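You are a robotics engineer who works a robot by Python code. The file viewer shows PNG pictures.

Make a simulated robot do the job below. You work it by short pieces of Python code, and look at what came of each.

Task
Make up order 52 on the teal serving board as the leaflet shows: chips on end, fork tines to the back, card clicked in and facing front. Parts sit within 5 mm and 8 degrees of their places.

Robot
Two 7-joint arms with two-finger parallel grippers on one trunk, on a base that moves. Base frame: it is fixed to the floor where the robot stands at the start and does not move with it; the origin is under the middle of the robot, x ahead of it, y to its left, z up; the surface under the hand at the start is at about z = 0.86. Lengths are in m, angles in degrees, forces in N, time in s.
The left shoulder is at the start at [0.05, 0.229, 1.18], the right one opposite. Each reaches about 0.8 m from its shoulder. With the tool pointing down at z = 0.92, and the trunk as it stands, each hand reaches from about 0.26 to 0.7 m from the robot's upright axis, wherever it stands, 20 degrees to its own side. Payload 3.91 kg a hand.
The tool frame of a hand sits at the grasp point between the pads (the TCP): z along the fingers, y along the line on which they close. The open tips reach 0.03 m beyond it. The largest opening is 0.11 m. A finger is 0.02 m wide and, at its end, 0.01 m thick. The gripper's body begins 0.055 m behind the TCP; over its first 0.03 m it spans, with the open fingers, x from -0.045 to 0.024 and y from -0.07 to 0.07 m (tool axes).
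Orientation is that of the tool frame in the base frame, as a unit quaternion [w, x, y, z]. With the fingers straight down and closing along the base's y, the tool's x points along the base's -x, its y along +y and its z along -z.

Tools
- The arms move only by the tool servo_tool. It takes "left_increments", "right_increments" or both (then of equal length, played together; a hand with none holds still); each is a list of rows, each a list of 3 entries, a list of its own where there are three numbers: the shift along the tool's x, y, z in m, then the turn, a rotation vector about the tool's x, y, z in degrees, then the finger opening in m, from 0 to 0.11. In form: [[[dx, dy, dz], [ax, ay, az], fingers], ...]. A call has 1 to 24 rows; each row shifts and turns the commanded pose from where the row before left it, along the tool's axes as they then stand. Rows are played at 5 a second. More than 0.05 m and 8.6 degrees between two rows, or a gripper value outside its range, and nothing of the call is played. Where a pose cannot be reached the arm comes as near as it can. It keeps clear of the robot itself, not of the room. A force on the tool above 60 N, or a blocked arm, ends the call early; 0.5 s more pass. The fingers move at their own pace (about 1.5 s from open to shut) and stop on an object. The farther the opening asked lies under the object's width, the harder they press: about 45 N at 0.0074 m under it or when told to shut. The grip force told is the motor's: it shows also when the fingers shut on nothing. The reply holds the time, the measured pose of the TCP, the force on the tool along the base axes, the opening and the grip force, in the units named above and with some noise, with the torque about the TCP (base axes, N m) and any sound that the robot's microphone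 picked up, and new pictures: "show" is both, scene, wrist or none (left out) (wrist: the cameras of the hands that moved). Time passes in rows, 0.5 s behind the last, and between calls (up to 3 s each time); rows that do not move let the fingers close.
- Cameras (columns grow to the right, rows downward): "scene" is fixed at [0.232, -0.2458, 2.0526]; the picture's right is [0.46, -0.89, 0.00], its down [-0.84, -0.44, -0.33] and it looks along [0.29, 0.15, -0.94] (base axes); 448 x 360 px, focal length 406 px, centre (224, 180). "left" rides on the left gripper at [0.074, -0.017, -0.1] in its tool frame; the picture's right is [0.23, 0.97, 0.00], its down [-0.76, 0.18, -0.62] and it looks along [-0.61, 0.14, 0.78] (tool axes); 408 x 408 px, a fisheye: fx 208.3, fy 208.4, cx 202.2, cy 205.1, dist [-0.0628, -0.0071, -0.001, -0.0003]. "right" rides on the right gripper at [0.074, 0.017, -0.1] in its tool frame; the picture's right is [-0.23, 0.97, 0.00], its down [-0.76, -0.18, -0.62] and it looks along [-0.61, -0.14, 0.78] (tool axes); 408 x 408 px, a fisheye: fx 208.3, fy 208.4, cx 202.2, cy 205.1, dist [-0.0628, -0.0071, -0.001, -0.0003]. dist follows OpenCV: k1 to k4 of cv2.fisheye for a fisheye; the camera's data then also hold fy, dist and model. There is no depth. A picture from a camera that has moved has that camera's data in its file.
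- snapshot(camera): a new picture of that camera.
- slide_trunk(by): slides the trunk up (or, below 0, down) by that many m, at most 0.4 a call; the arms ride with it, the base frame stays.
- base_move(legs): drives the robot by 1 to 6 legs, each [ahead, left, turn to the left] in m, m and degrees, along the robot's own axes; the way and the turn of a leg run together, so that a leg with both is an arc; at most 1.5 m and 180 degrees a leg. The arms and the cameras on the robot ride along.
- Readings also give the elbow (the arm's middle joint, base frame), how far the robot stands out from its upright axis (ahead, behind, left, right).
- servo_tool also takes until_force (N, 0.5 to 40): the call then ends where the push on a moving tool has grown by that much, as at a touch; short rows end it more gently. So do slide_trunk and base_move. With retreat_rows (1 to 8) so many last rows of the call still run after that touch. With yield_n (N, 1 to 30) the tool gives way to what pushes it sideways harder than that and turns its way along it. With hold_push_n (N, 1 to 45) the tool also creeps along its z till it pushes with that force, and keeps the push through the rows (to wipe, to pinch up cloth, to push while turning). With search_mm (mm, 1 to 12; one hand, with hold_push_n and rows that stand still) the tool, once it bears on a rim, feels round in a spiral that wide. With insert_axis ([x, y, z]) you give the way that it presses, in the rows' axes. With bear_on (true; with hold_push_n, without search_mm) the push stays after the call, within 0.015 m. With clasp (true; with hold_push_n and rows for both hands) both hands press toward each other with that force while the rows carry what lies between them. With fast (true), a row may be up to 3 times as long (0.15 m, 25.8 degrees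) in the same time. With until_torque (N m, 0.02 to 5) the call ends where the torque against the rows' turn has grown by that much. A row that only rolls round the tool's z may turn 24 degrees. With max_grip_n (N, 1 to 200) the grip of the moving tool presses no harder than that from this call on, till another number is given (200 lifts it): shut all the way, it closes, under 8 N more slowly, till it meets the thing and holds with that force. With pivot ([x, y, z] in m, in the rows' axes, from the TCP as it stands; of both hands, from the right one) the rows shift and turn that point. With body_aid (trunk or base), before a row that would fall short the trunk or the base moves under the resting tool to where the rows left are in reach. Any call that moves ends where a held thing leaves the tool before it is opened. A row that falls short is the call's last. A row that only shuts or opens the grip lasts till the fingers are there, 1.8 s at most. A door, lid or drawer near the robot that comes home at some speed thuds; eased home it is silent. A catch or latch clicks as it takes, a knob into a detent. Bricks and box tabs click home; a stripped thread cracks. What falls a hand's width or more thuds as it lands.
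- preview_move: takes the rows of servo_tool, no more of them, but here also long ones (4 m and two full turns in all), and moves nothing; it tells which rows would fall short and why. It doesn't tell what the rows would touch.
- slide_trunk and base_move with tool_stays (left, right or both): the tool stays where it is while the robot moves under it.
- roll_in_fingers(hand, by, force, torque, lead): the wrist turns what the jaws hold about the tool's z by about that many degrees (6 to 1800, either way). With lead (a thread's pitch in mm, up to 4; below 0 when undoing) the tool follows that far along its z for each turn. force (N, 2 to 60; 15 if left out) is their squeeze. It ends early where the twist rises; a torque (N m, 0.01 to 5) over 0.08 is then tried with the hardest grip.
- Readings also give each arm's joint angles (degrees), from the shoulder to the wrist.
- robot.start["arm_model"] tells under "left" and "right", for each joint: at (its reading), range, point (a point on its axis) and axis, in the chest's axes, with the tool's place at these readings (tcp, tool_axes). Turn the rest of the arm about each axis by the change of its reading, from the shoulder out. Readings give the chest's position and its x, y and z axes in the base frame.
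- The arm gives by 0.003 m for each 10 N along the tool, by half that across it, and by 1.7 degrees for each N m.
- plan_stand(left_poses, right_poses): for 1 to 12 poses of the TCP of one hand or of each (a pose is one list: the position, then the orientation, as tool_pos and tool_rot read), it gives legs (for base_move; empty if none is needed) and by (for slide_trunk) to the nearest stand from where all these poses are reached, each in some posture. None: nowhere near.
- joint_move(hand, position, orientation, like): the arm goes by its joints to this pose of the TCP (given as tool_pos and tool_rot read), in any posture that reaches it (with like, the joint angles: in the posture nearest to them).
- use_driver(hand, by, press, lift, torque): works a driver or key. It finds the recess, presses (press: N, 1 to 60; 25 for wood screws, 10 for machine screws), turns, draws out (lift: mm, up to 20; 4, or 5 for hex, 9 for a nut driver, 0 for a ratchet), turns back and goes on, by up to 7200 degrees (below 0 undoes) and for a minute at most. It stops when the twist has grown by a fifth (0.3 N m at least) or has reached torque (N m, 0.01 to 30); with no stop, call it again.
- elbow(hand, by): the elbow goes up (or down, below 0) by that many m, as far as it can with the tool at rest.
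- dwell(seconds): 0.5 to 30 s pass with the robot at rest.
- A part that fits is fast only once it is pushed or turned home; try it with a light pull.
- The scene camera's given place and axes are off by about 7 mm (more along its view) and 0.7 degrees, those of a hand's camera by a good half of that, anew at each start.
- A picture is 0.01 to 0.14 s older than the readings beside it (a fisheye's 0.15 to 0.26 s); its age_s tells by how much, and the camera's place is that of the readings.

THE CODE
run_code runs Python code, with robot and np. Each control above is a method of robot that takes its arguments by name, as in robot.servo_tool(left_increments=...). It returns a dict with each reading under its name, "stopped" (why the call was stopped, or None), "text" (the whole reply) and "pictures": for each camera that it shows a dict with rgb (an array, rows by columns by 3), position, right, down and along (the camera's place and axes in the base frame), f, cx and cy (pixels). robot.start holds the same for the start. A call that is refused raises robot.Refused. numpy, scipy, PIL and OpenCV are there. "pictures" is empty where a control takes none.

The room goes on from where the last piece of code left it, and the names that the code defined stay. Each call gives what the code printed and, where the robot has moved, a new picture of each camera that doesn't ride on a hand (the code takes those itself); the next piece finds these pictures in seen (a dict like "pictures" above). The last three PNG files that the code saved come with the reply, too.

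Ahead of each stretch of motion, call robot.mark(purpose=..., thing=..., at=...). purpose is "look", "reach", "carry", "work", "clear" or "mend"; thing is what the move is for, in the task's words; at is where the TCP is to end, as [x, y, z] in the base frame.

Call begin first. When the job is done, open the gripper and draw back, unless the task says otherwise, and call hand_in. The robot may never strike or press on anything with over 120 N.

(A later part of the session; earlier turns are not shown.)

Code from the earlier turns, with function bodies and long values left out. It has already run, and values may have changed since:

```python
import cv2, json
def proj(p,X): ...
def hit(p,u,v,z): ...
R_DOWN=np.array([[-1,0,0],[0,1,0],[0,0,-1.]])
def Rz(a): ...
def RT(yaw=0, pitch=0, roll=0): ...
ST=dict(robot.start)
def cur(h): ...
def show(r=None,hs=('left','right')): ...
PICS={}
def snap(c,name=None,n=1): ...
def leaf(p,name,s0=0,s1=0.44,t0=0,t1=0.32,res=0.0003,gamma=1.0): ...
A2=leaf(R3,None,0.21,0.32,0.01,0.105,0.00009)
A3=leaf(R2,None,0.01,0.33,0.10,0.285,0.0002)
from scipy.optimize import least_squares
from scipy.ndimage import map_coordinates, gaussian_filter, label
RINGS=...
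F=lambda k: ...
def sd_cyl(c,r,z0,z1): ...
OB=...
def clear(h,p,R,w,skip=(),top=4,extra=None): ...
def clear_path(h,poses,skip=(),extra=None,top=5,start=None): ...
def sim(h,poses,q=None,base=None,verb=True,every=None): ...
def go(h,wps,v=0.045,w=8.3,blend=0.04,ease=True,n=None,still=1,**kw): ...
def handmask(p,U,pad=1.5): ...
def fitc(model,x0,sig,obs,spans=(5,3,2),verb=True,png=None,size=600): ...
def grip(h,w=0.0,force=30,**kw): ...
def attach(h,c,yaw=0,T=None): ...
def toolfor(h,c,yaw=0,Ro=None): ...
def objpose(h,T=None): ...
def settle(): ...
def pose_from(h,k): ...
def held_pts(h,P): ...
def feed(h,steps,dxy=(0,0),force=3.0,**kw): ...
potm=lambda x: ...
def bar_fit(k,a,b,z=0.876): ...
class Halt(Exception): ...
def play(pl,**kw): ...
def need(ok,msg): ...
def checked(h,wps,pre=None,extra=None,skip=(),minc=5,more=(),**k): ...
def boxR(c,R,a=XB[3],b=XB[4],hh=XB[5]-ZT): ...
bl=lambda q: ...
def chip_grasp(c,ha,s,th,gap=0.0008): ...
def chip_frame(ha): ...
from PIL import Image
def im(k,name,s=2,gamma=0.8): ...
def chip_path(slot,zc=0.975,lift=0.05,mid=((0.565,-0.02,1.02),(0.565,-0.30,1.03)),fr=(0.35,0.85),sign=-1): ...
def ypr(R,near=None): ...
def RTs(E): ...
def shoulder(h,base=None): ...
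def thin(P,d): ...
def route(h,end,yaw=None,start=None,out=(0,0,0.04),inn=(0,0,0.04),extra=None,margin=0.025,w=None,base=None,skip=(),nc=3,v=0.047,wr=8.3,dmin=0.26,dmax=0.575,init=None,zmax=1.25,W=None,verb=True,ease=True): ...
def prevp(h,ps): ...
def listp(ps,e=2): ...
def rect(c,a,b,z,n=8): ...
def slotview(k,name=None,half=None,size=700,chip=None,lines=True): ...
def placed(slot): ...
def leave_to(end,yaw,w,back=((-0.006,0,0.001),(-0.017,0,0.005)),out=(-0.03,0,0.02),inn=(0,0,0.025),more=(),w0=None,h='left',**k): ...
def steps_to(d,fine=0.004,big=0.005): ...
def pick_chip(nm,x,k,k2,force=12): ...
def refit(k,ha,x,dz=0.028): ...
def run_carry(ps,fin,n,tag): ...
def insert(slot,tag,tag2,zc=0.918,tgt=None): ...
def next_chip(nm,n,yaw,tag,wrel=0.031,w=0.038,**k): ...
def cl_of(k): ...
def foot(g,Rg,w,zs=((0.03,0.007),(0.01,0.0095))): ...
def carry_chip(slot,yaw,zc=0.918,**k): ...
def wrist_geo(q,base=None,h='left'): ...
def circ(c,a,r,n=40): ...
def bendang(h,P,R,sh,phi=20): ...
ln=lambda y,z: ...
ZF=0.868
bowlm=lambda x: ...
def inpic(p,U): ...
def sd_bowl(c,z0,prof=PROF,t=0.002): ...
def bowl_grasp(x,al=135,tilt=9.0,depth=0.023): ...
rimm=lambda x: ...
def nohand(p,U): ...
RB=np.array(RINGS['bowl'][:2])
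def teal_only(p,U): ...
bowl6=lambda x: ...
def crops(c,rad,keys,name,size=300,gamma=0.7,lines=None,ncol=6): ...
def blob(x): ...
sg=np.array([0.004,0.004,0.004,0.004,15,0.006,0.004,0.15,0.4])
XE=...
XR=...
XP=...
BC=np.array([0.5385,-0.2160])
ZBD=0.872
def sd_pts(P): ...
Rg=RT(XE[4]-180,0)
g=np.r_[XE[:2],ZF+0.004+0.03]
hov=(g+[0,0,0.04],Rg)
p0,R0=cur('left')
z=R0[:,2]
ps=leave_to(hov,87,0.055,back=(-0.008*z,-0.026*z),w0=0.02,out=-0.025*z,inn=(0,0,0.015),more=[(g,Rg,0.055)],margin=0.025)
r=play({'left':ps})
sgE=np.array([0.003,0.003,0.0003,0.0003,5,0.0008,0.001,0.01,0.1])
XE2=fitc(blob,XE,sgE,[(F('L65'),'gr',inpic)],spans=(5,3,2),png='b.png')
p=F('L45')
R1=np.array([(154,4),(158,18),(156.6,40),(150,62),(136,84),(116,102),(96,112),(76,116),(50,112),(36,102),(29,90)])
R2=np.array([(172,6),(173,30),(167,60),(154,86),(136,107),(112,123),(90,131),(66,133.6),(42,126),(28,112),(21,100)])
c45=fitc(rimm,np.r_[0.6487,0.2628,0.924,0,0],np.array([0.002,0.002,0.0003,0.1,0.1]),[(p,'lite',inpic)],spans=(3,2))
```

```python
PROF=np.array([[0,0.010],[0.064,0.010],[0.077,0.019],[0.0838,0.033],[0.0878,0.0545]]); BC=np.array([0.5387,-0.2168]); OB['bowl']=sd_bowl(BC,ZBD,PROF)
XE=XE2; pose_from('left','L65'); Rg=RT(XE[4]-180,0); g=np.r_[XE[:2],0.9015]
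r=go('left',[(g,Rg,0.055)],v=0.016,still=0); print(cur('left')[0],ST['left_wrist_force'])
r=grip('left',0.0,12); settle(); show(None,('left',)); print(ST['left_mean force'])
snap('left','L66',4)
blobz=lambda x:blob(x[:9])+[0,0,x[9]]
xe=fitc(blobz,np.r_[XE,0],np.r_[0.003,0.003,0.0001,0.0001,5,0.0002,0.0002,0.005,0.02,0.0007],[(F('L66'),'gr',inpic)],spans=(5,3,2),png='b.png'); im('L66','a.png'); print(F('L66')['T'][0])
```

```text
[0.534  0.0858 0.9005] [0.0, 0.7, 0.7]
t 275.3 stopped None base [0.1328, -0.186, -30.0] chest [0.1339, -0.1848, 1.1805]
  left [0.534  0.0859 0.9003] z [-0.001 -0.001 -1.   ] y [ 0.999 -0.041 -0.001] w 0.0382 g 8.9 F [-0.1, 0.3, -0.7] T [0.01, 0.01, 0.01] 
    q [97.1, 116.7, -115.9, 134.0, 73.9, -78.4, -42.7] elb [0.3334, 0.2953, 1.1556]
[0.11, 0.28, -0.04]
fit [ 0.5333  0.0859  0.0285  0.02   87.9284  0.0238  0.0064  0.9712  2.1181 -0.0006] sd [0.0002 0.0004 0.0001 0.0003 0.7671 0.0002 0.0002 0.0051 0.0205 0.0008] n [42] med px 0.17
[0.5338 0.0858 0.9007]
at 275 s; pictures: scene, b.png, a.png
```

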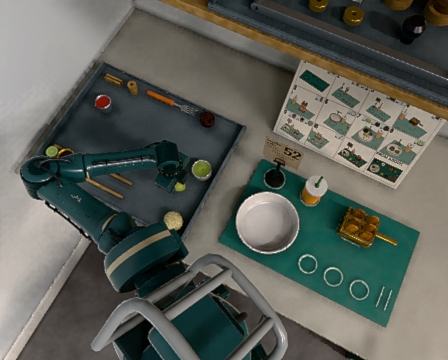

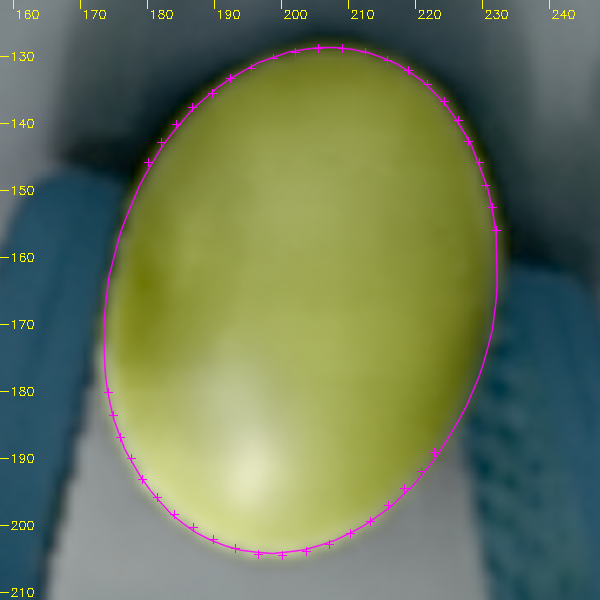

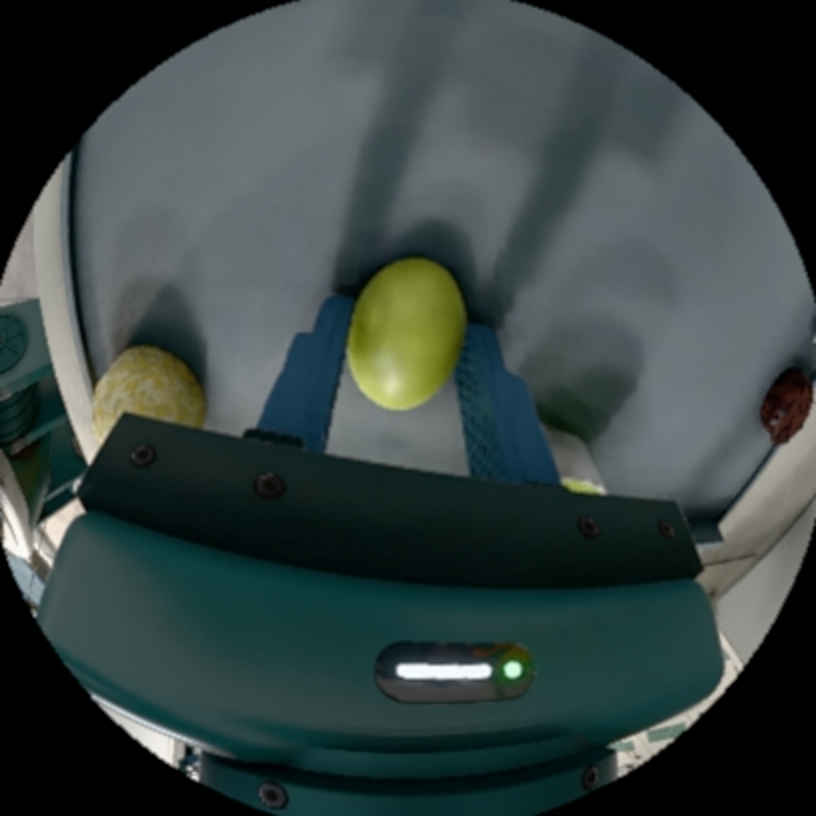

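```python
pose_from('left','L66'); attach('left',(xe[0]+0.0002,xe[1],ZF),xe[4]); OB.pop('egg',None)
import types
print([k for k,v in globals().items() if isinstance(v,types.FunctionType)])
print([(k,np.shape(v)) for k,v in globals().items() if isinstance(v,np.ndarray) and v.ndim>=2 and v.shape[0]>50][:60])
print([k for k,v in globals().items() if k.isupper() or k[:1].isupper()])
print(list(PICS.keys()))
```

```text
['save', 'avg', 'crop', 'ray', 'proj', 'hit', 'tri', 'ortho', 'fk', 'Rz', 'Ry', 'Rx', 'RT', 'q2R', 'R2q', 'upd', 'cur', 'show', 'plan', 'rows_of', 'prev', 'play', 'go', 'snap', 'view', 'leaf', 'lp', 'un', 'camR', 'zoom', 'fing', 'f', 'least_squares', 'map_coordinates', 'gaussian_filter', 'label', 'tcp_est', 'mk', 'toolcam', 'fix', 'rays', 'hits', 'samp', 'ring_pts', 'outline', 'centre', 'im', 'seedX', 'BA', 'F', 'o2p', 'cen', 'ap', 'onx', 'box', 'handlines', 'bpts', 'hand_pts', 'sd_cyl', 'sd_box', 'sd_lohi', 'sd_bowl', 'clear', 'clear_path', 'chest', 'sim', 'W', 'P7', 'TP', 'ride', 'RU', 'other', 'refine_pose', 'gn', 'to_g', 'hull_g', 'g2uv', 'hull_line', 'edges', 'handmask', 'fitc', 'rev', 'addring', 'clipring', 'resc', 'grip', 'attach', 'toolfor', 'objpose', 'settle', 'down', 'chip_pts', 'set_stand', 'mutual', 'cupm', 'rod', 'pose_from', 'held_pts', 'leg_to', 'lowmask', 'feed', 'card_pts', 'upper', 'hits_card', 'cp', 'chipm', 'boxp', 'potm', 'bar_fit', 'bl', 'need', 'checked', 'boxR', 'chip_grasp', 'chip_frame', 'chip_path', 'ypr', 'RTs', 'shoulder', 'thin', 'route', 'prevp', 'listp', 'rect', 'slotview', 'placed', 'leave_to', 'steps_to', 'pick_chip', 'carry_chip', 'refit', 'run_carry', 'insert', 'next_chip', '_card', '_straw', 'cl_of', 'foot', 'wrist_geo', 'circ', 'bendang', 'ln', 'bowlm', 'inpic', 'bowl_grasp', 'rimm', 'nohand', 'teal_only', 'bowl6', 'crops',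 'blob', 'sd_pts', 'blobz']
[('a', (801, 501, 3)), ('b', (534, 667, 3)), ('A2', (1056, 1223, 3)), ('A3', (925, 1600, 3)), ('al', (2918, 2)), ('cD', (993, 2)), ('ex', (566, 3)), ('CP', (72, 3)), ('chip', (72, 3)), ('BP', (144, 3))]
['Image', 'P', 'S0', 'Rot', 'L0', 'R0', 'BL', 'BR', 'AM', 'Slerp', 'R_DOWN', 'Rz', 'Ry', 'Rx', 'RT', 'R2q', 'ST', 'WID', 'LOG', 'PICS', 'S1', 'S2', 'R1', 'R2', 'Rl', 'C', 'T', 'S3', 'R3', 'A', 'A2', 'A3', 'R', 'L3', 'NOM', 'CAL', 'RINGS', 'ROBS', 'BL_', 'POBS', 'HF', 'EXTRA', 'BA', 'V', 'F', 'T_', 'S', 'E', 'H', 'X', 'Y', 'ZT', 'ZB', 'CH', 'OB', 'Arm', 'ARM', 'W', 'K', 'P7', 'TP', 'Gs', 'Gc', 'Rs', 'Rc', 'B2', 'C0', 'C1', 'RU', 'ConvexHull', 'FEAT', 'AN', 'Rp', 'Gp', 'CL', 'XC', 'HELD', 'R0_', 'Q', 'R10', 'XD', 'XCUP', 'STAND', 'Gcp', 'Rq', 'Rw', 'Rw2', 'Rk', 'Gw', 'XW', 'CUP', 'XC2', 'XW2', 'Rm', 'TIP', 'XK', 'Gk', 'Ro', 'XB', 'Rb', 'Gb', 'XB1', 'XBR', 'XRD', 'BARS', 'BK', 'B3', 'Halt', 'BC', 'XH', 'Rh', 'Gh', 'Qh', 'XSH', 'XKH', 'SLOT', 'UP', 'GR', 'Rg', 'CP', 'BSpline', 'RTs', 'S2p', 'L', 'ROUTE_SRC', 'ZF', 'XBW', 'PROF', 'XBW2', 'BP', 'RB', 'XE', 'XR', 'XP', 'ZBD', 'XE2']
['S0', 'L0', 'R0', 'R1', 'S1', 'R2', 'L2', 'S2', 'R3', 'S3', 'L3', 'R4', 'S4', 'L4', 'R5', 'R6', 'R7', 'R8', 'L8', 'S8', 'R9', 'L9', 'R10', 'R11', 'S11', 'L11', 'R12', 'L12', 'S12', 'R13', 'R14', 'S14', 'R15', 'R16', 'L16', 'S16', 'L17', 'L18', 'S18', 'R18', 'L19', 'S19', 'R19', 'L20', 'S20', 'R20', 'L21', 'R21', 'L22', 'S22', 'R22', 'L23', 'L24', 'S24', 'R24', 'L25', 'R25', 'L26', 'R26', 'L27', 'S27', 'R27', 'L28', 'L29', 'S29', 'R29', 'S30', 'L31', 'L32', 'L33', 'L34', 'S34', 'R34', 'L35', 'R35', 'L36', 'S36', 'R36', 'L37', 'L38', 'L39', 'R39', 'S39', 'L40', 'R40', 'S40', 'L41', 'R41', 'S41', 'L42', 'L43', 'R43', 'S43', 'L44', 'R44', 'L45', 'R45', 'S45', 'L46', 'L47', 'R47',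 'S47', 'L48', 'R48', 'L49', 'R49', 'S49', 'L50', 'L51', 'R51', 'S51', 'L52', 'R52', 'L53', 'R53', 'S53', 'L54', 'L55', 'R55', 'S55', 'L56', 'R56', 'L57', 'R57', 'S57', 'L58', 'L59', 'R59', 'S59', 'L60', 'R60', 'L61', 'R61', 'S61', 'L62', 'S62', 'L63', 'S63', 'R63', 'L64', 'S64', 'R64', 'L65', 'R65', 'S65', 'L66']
at 275 s; pictures: none, as the robot has not moved
```

```python
print(cl_of('leaflet'))
Image.fromarray(np.clip(A2,0,255).astype(np.uint8)).save('a.png'); Image.fromarray(np.clip(A3,0,255).astype(np.uint8)).save('b.png')
```

```text
[]
at 275 s; pictures: a.png, b.png
```

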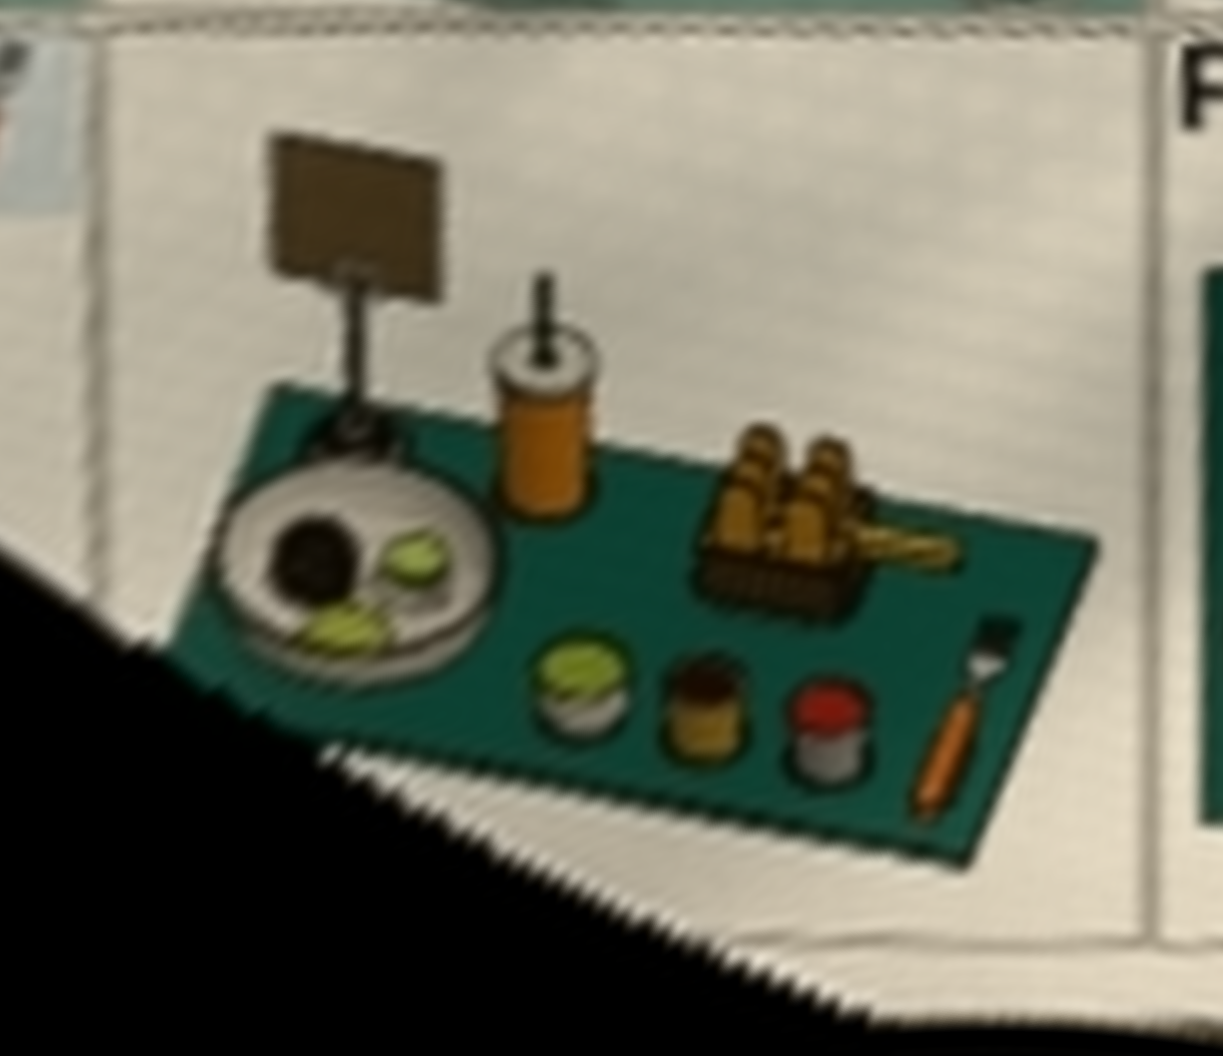

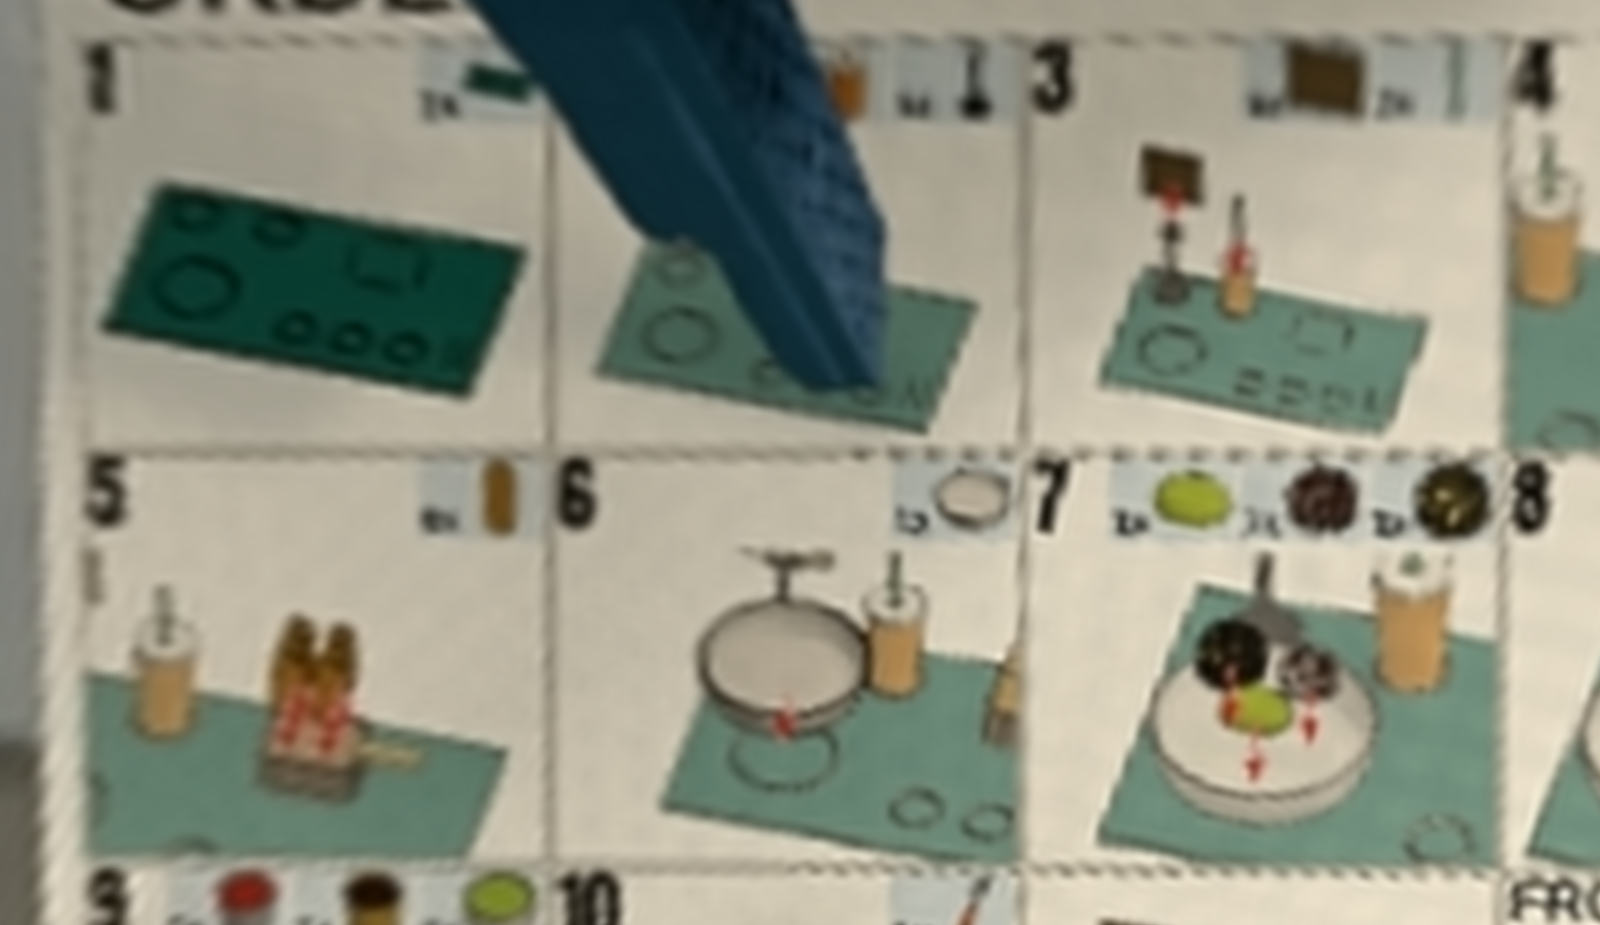

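```python
Pc=np.array([0.823,-0.105,0.86])+0.045*np.array([0.51,0,0.86])+0.37*np.array([0,-1,0.])
c=[]
for k in PICS:
    if k[0]=='S': continue
    p=F(k); d=Pc-p['position']; uv=proj(p,Pc)
    if d@p['along']>0 and np.hypot(*(uv-[p['cx'],p['cy']]))<205 and 3<uv.min() and uv.max()<404 and not handmask(p,uv[None])[0]: c.append((round(np.linalg.norm(d),3),k))
print(sorted(c)[:14])
ims=[]
for _,k in sorted(c)[:4]:
    a=leaf(F(k),None,0.29,0.45,-0.01,0.11,0.0002).astype(np.uint8).copy(); cv2.putText(a,k,(5,20),0,0.7,(255,0,0),2); ims.append(a)
Image.fromarray(np.vstack([np.hstack(ims[:2]),np.hstack(ims[2:4])])).save('a.png')
```

```text
[(np.float64(0.149), 'R3'), (np.float64(0.237), 'L35'), (np.float64(0.241), 'L34'), (np.float64(0.26), 'L29'), (np.float64(0.276), 'R15'), (np.float64(0.282), 'R14'), (np.float64(0.301), 'R2'), (np.float64(0.309), 'L44'), (np.float64(0.315), 'L40'), (np.float64(0.334), 'L52'), (np.float64(0.337), 'L43'), (np.float64(0.337), 'L48'), (np.float64(0.34), 'L39'), (np.float64(0.357), 'L51')]
at 275 s; pictures: a.png
```

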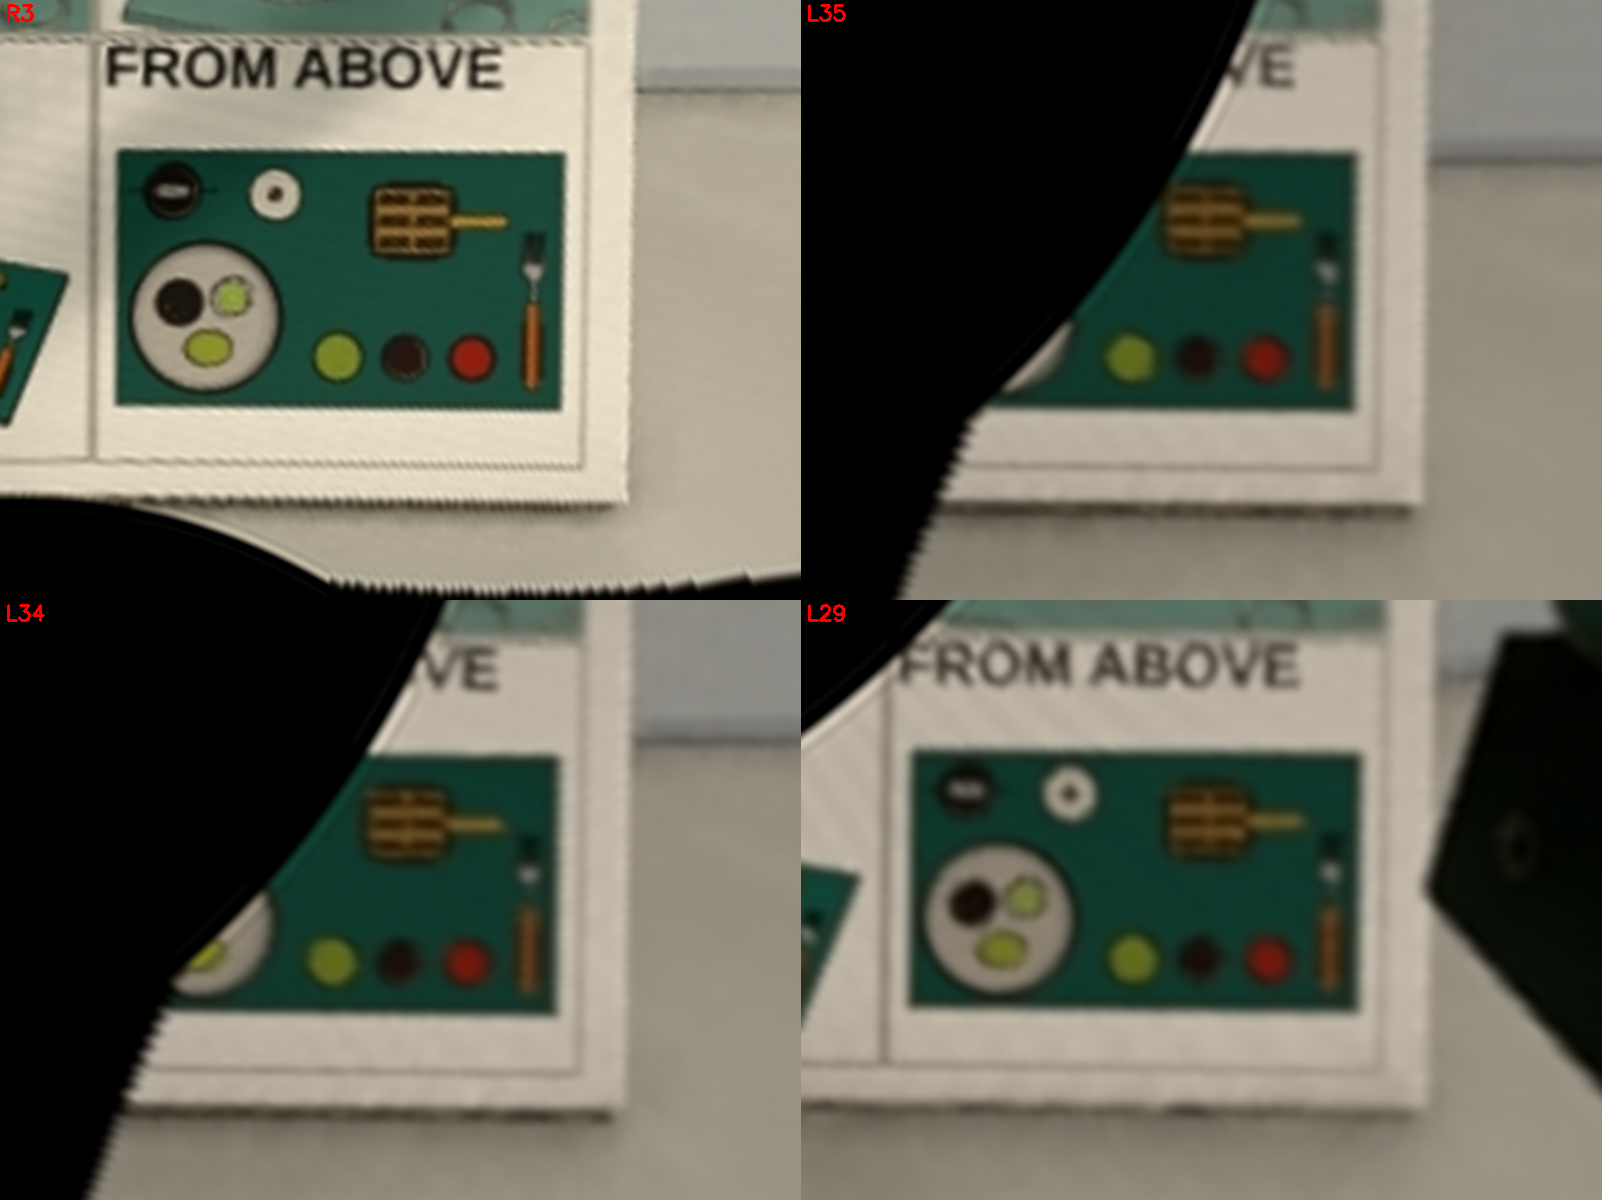

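```python
a=leaf(F('R3'),None,0.29,0.45,-0.01,0.11,0.0001)
from scipy.ndimage import map_coordinates
def edge_fit(img,c,ra,rb,sgn,span=10,free=False):
    # radial edge fit of an ellipse in the rectified picture
    x=np.array([c[0],c[1],ra,rb,0.])
    for it in range(3):
        th=np.linspace(0,2*np.pi,72,endpoint=False); e=np.c_[x[2]*np.cos(th),x[3]*np.sin(th)]@Rz(x[4])[:2,:2].T; n=e/np.linalg.norm(e,axis=1)[:,None]; k=np.arange(-span,span+.1,0.5)
        Q=x[:2]+e[:,None]+n[:,None]*k[None,:,None]; v=map_coordinates(img,[Q[...,1],Q[...,0]],order=1); G=sgn*np.gradient(v,axis=1); P=Q[np.arange(72),G.argmax(1)]
        def rs(x):
            q=(P-x[:2])@Rz(x[4])[:2,:2]; return np.r_[(np.hypot(q[:,0]/x[2],q[:,1]/x[3])-1)*x[2],0 if free else (x[2]-x[3])*3,0.01*x[4]]
        x=least_squares(rs,x,loss='cauchy',f_scale=1.5).x
    return x
gs=lambda w:gaussian_filter(a@np.array(w),1.5)
Lp={'cup':edge_fit(gs((1,0,0)),(550,388),50,50,-1),'bowl':edge_fit(gs((1,0,0)),(414,633),143,143,-1),'p1':edge_fit(gs((1,0,0)),(675,714),45,45,-1),'p3':edge_fit(gs((1,0,0)),(943,718),40,40,-1),'p2':edge_fit(gs((0,1,0)),(808,715),48,48,1,6),
 'rice':edge_fit(gs((.33,.33,.33)),(358,603),47,47,1),'egg':edge_fit(gs((0,0,1)),(418,695),50,38,1,free=True),'lime':edge_fit(gs((0,1,-1)),(464,593),28,28,-1),'patty':edge_fit(gs((.33,.33,.33)),(464,593),43,43,1,5)}
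for k,v in Lp.items(): print(k,v.round(1))
src_=np.array([Lp[k][:2] for k in('cup','bowl','p1','p3')]); dst=np.array([RINGS[k][:2] for k in('cup','bowl','p1','p3')])
M=np.linalg.lstsq(np.c_[src_,np.ones(4)],dst,rcond=None)[0]; print(M,(np.c_[src_,np.ones(4)]@M-dst).round(4))
for k in('rice','egg','lime','patty','p2'): w=np.r_[Lp[k][:2],1]@M; print(k,w.round(4),(w-np.r_[Lp['bowl'][:2],1]@M).round(4))
d=np.array([np.cos(np.radians(Lp['egg'][4])),np.sin(np.radians(Lp['egg'][4]))])@M[:2]; print('egg heading',np.degrees(np.arctan2(-d[1],-d[0])))
b=a.astype(np.uint8).copy()
for k,v in Lp.items(): cv2.ellipse(b,(int(v[0]*16),int(v[1]*16)),(int(v[2]*16),int(v[3]*16)),v[4],0,360,(255,0,255),1,cv2.LINE_AA,4)
Image.fromarray(b[290:830,220:1150]).resize((1674,972),Image.BICUBIC).save('a.png'); LM=M
```

```text
cup [550.3 388.4  48.2  48.5 -54.1]
bowl [410.7 633.9 143.8 143.3  26.4]
p1 [675.1 713.4  43.9  43.7  38.7]
p3 [942.8 716.3  37.2  36.7   9. ]
p2 [810.6 716.4  51.1  49.5 -18.7]
rice [358.5 604.5  48.9  48.3 -25.4]
egg [416.  695.4  51.1  39.7  -2.5]
lime [464.5 595.8  26.   26.3 -32. ]
patty [462.5 592.2  47.5  41.3 -34. ]
[[ 0.     -0.0006]
 [-0.0006 -0.    ]
 [ 0.9076  0.0269]] [[ 0.      0.    ]
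 [-0.     -0.    ]
 [ 0.      0.0001]
 [-0.     -0.    ]]
rice [ 0.5556 -0.1862] [0.0169 0.0307]
egg [ 0.5027 -0.2204] [-0.036  -0.0035]
lime [ 0.5614 -0.248 ] [ 0.0227 -0.0312]
patty [ 0.5635 -0.2469] [ 0.0248 -0.03  ]
p2 [ 0.493  -0.4509] [-0.0457 -0.234 ]
egg heading 93.12956616546673
at 275 s; pictures: a.png
```

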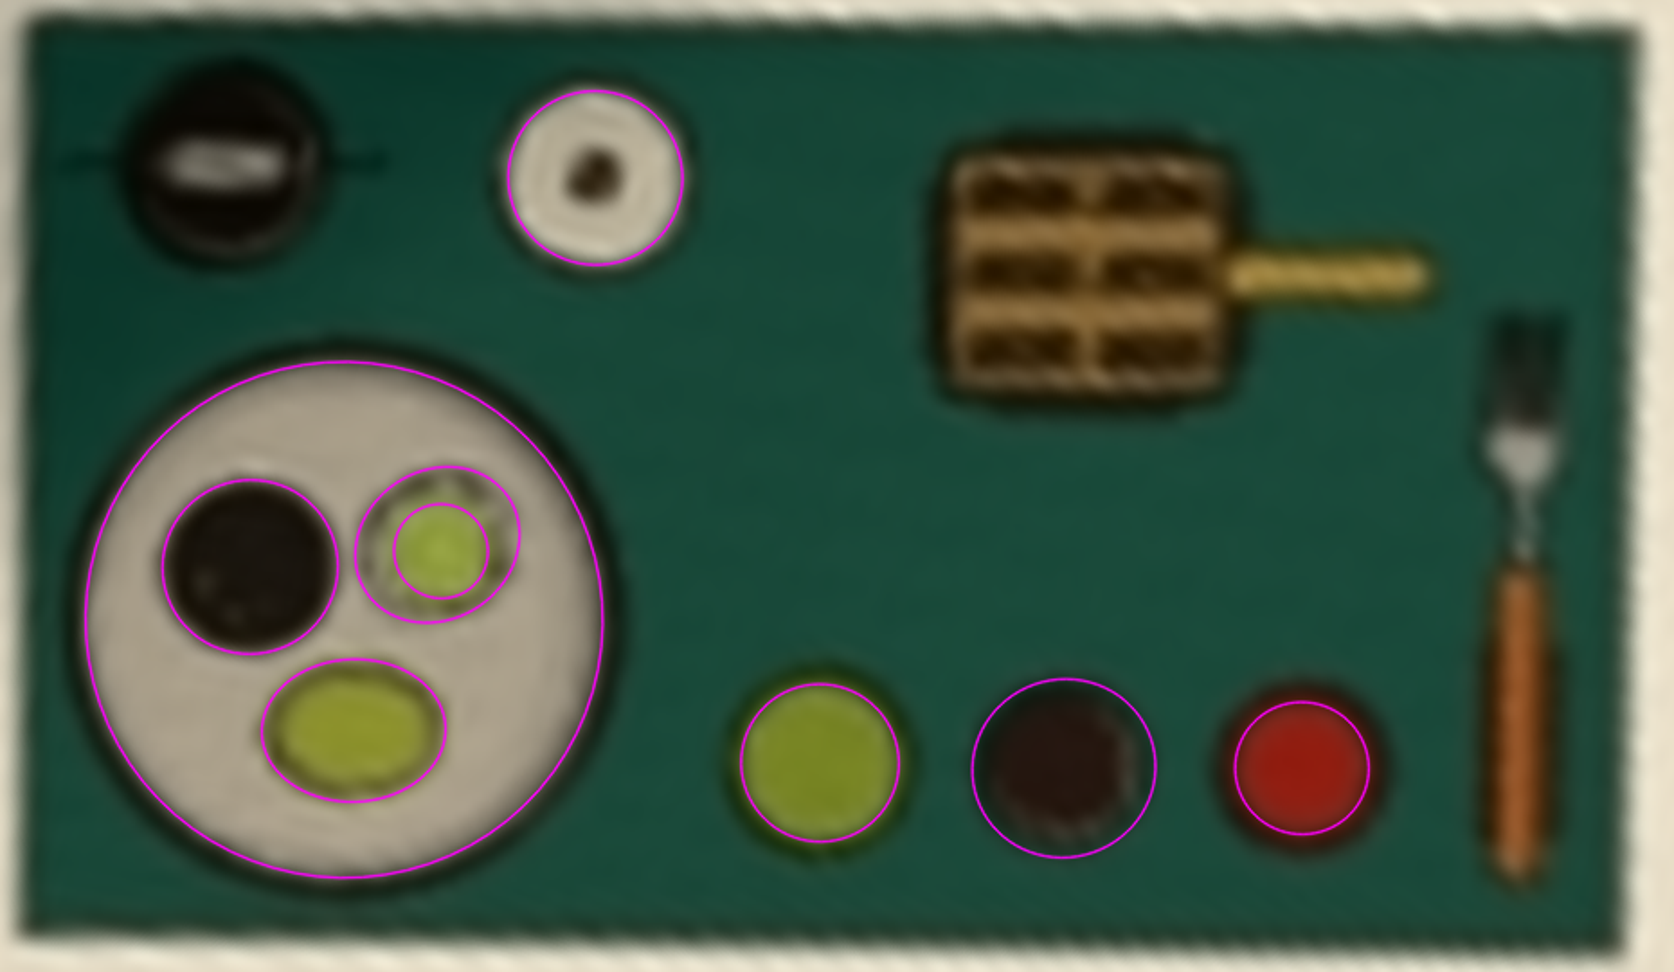

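```python
PL={'egg':BC+[-0.036,-0.0034],'patty':BC+[0.0235,-0.031],'rice':BC+[0.0172,0.0308]}; ZBF=0.883
def local(x):
    y=np.array(x[:9],float); y[[0,1,4]]=0; return thin(blob(y)-[0,0,ZF],0.005)
EP=local(XE); end=toolfor('left',(*PL['egg'],ZBF+0.015),92); fin=toolfor('left',(*PL['egg'],ZBF),92); print(clear('left',*fin,0.046))
ps=route('left',end,yaw=4,extra=held_pts('left',EP),out=(0,0,0.06),inn=(0,0,0.06),margin=0.022,v=0.042,level=True,init=np.array([[0.54,0.02,0.98],[0.54,-0.06,0.99],[0.52,-0.15,0.99]])); listp(ps,2); sim('left',ps)
need(prevp('left',ps+[(*fin,0.0)]),'reach')
robot.mark(purpose='carry',thing='green egg-shaped piece',at=[float(x) for x in fin[0]])
r=play({'left':ps}); settle(); show(r,('left',)); print(ST['left_mean force'])
snap('left','L67',4); snap('scene','S67',3); snap('right','R67',3); im('L67','a.png')
c,Q=objpose('left',F('L67')['T']); print(c,ypr(Q@R_DOWN))
xe=fitc(blobz,np.r_[c[:2],XE[2:4],92,XE[5:9],c[2]-ZF],np.r_[0.003,0.003,0.0001,0.0001,5,0.0002,0.0002,0.005,0.02,0.0007],[(F('L67'),'gr',inpic)],spans=(5,3,2),png='b.png')
xb=fitc(bowl6,np.r_[BC,0.928,0,0],np.array([0.003,0.003,0.0006,0.2,0.2]),[(F('L67'),'R',inpic)],spans=(4,3,2),png='c.png',size=600)
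```

```text
[(-0.9, 'f:bowl'), (15.7, 'f:board'), (27.7, 'f:counter'), (42.2, 'b:bowl')]
12 rows [(6.8, 'x:trayfloor', 0), (9.5, 'f:trayfloor', 0), (14.0, 'x:bowl', 11), (14.8, 'x:counter', 0), (16.7, 'f:bowl', 11), (17.5, 'f:counter', 0), (22.0, 'x:green', 2)]
0 [0.534 0.085 0.915] [-92.  -0.  -0.] 0.0
2 [0.544 0.044 0.964] [-92.  -0.  -0.] 0.0
4 [ 0.55  -0.038  0.978] [-91.  -0.  -0.] 0.0
6 [ 0.531 -0.119  0.983] [-90.  -0.  -0.] 0.0
8 [ 0.508 -0.199  0.98 ] [-89.  -0.  -0.] 0.0
10 [ 0.503 -0.22   0.939] [-88.  -0.  -0.] 0.0
11 [ 0.503 -0.22   0.931] [-88.  -0.  -0.] 0.0
left err 0.0000 margin 7 dmax 0.303 q [  88.   47. -101.  128.   81.  -81.   23.] elbow [0.59 0.06 1.17]
every row is in reach
t 278.6 stopped None base [0.1328, -0.186, -30.0] chest [0.1343, -0.1853, 1.1816]
  left [ 0.5039 -0.2205  0.9291] z [ 0.001  0.001 -1.   ] y [1.    0.031 0.001] w 0.0383 g 9.1 F [0.3, 0.0, -0.2] T [0.01, -0.05, -0.01] 
    q [94.2, 45.9, -108.1, 128.0, 82.8, -76.5, 24.3] elb [0.5961, 0.0552, 1.1919]
   left joints allow a turn about the tool's z of [190.0, -150.0]
[0.13, 0.17, -0.13]
[ 0.504  -0.2211  0.8963] [92.0923  0.0851 -0.1545]
fit [ 0.5037 -0.2213  0.0285  0.0194 91.0365  0.0238  0.0064  0.9711  2.1183  0.028 ] sd [0.0002 0.0003 0.0001 0.0002 0.7201 0.0002 0.0002 0.0051 0.0203 0.0006] n [45] med px 0.21
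fit [ 0.5399 -0.2163  0.9277 -0.1311  0.0002] sd [0.0001 0.0001 0.0002 0.2575 0.1365] n [43] med px 0.17
at 279 s; pictures: scene, a.png, b.png, c.png
```

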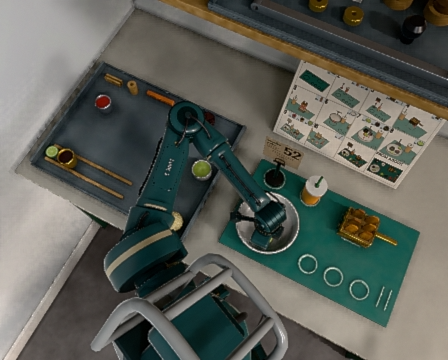

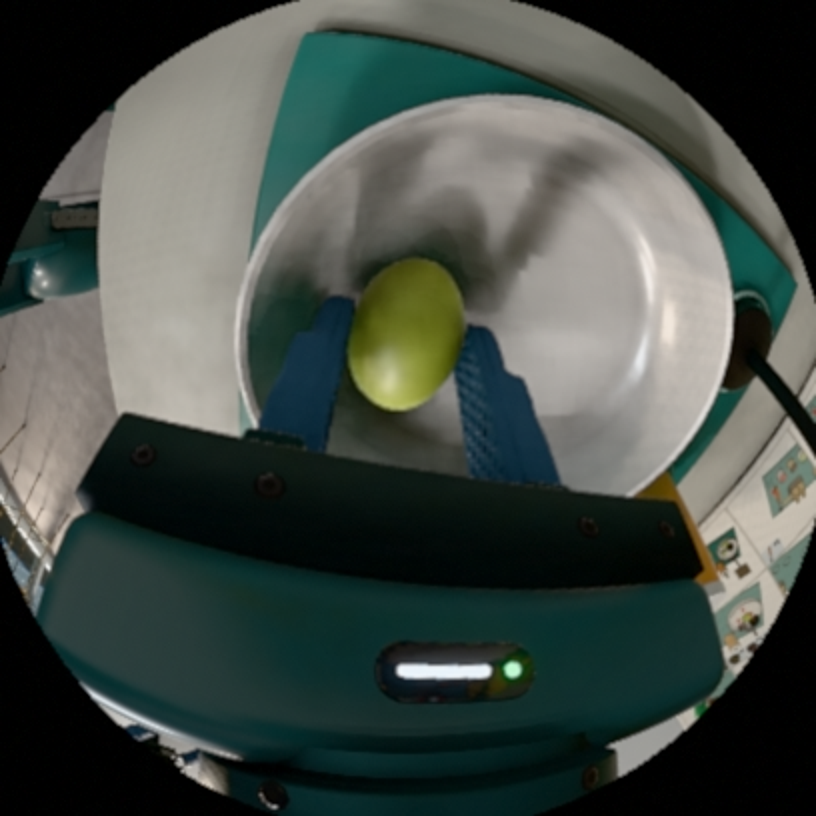

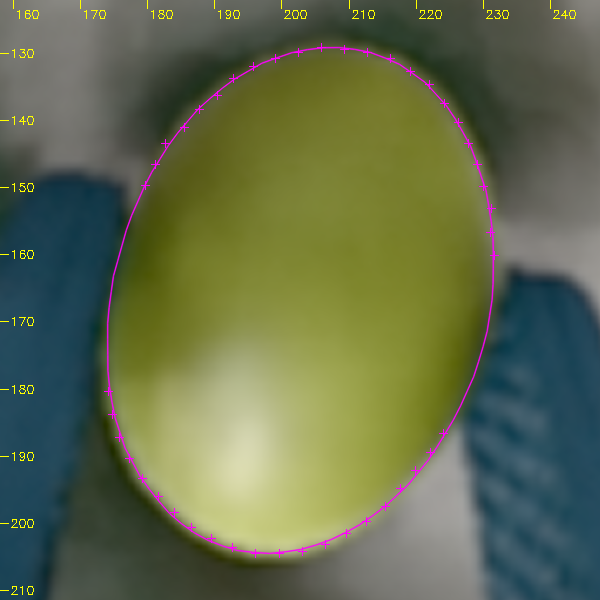

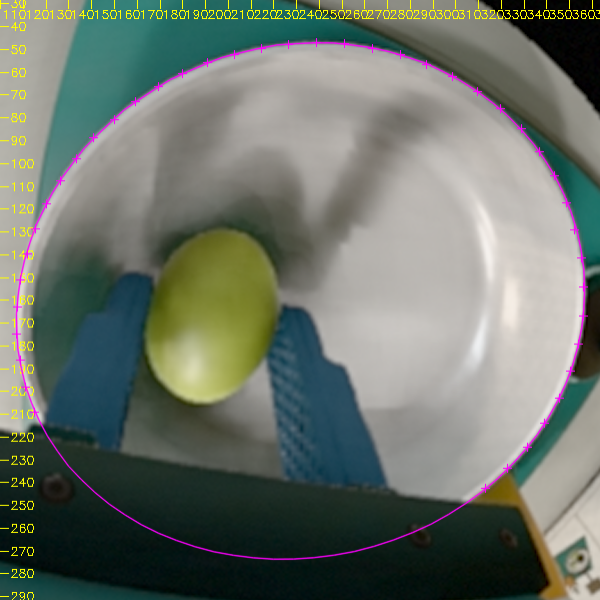

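```python
pose_from('left','L67'); z0=cur('left')[0][2]
r=feed('left',[3,3,2,1.5,1.2,1.2,1.2,1.2,1.2,1.2,1.2,1.2,1.2],dxy=(0.0004,0.0014),force=1.8); show(r,('left',)); print('sank',z0-cur('left')[0][2])
snap('left','L68',4); c,Q=objpose('left',F('L68')['T']); print(c)
def inbowl(k,X,kind,yaw=None,png='b.png',mask=inpic):
    c,Q=objpose('left',F(k)['T']); y=ypr(Q@R_DOWN)[0]
    xe=fitc(blobz,np.r_[c[:2],X[2:4],y,X[5:9],c[2]-ZF],np.r_[0.003,0.003,0.0001,0.0001,4,0.0002,0.0002,0.005,0.02,0.0007],[(F(k),kind,mask)],spans=(5,3,2),png=png)
    xb=fitc(bowl6,np.r_[BC,0.928,0,0],np.array([0.003,0.003,0.0006,0.2,0.2]),[(F(k),'R',inpic)],spans=(4,3,2))
    print('rel',xe[:2]-xb[:2],'kin',c[:2]-xb[:2],'yaw',xe[4],'z',xe[9]+ZF); return xe,xb
xe,xb=inbowl('L68',XE,'gr')
```

```text
t 280.8 stopped stopped in row 9 (left hand): the force on the tool changed by as much as was asked; the commanded pose now lies on the row's line, as far along as the tool got base [0.1328, -0.186, -30.0] chest [0.1343, -0.1853, 1.1816]
  left [ 0.5038 -0.2194  0.9174] z [ 0.001  0.001 -1.   ] y [1.    0.031 0.001] w 0.0383 g 9.4 F [-0.1, 0.6, 0.7] T [-0.04, 0.02, -0.03] 
    q [92.6, 45.9, -109.1, 127.5, 80.7, -75.4, 24.3] elb [0.5988, 0.0525, 1.1845]
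   left joints allow a turn about the tool's z of [190.0, -150.0]
   stopped in row 9 (left hand) the force on the tool changed by as much as was asked; the commanded pose now lies on the row's line, as far along as the tool got
sank 0.011555118296708189
[ 0.5037 -0.2198  0.8841]
fit [ 0.5035 -0.2201  0.0285  0.0197 90.6306  0.0238  0.0064  0.9709  2.1177  0.0155] sd [0.0002 0.0005 0.0001 0.0003 0.7342 0.0002 0.0002 0.0052 0.0207 0.0009] n [43] med px 0.19
fit [ 0.5392 -0.2165  0.9281 -0.0041 -0.069 ] sd [0.0001 0.0001 0.0002 0.1742 0.1345] n [41] med px 0.19
rel [-0.0357 -0.0036] kin [-0.0354 -0.0033] yaw 90.63055564685668 z 0.8834698700030373
at 281 s; pictures: scene, b.png
```

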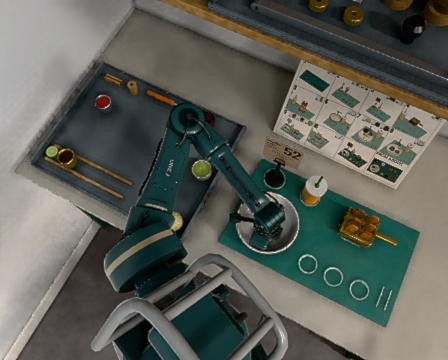

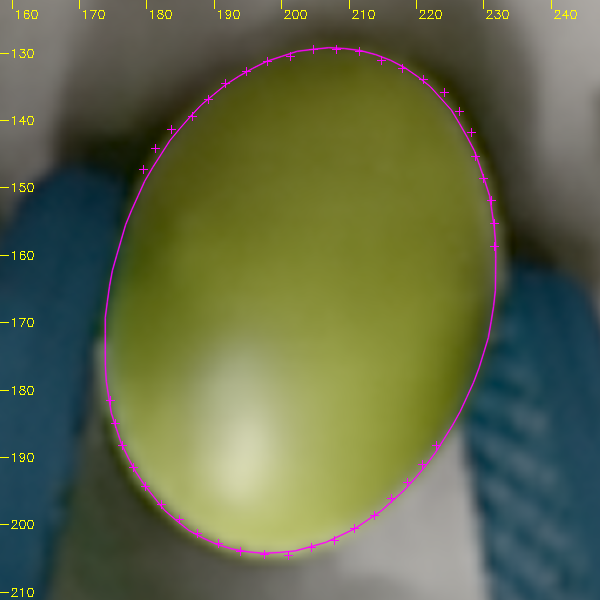

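```python
ZBF=0.884; PROF[:2,1]=0.010
OB['egg']=sd_pts(blobz(np.r_[PL['egg'],XE[2],0.0202,91,XE[5:9],ZBF-ZF]))
Rg=RT(-25,0); g=np.r_[XP[:2],ZF+0.005+0.03]; hov=(g+[0,0,0.04],Rg); print(clear('left',g,Rg,0.062))
pose_from('left','L68'); up=np.array([0,0,1.0])
ps=leave_to(hov,63,0.062,back=(0.008*up,0.026*up),w0=0.044,out=0.04*up,inn=(0,0,0.02),more=[(g,Rg,0.062)],margin=0.025,init=np.array([[0.56,-0.1,1.0],[0.63,-0.01,0.99],[0.71,0.06,0.98]])); listp(ps,2); sim('left',ps)
ps[2]=(ps[2][0],ps[2][1],0.044); ps[3]=(ps[3][0],ps[3][1],0.05)
print(clear_path('left',ps))
robot.mark(purpose='clear',thing='green egg-shaped piece',at=[float(x) for x in ps[1][0]])
r=grip('left',0.044,12); print(r.get('heard'),ST['left_wrist_force'])
robot.mark(purpose='reach',thing='patty',at=[float(x) for x in g])
r=play({'left':ps}); settle(); show(r,('left',))
snap('left','L69',4); snap('right','R69',3); snap('scene','S69',4); im('L69','a.png')
XP[2:4]=0.0247
XP2=fitc(blob,XP,np.array([0.003,0.003,0.0005,0.0005,5,0.001,0.002,0.02,0.2]),[(F('L69'),(0.5,-1,-0.5),inpic)],spans=(5,3,2),png='b.png')
xs=fitc(blobz,np.r_[PL['egg'],XE[2],0.0202,91,XE[5:9],ZBF-ZF],np.r_[0.003,0.003,0.0001,0.0001,4,0.0002,0.0002,0.005,0.02,0.0003],[(F('S69'),'gr')],spans=(3,2),png='c.png',size=400); print(xs[:2]-BC)
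```

```text
[(3.5, 'f:fork'), (4.7, 'f:trayB'), (5.5, 'f:patty'), (7.0, 'f:trayfloor')]
13 rows [(9.1, 'f:bowl', 0), (19.9, 'f:egg', 0), (24.6, 'f:patty', 12), (33.3, 'b:card', 5), (33.5, 'f:fork', 12), (39.3, 'f:trayB', 12), (45.1, 'f:green', 8)]
every row is in reach
0 [ 0.504 -0.22   0.925] [-88.  -0.   0.] 0.044
2 [ 0.506 -0.217  0.958] [-88.  -0.   0.] 0.062
4 [ 0.541 -0.163  0.983] [-79.  -0.   0.] 0.062
6 [ 0.592 -0.092  0.983] [-67.  -0.   0.] 0.062
8 [ 0.647 -0.025  0.979] [-54.  -0.   0.] 0.062
10 [0.706 0.039 0.97 ] [-40.  -0.   0.] 0.062
12 [0.758 0.091 0.96 ] [-28.  -0.   0.] 0.062
14 [0.772 0.105 0.943] [-25.  -0.   0.] 0.062
left err 0.0000 margin 13 dmax 0.497 q [ 90.  82. -99.  79.  92. -81.   2.] elbow [0.5  0.22 1.18]
[(-0.2, 'f:egg', 0), (3.3, 'f:bowl', 0), (19.4, 'f:board', 0), (24.6, 'f:patty', 14), (31.4, 'f:counter', 0)]
None [0.6, 0.1, -0.8]
t 285.4 stopped None base [0.1328, -0.186, -30.0] chest [0.1336, -0.1852, 1.1851]
  left [0.771  0.1054 0.9428] z [ 0.     0.002 -1.   ] y [0.422 0.907 0.002] w 0.0616 g 0.0 F [0.0, -0.3, 0.2] T [-0.01, 0.03, -0.03] 
    q [91.6, 82.0, -101.5, 78.9, 92.1, -80.4, 1.6] elb [0.4995, 0.2201, 1.1836]
   left joints allow a turn about the tool's z of [170.0, -170.0]
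fit [0.7714 0.1046 0.0249 0.0249 9.1027 0.0211 0.0181 0.9218 2.9441] sd [0.0005 0.0002 0.0003 0.0003 3.858  0.001  0.0016 0.021  0.2011] n [48] med px 0.22
fit [ 0.5034 -0.221   0.0274  0.0195 90.5331  0.0238  0.0064  0.9716  2.1205  0.016 ] sd [0.0003 0.0004 0.0005 0.0004 2.1339 0.0002 0.0002 0.005  0.02   0.0003] n [60] med px 0.06
[-0.0353 -0.0042]
at 285 s; pictures: scene, a.png, b.png, c.png
```

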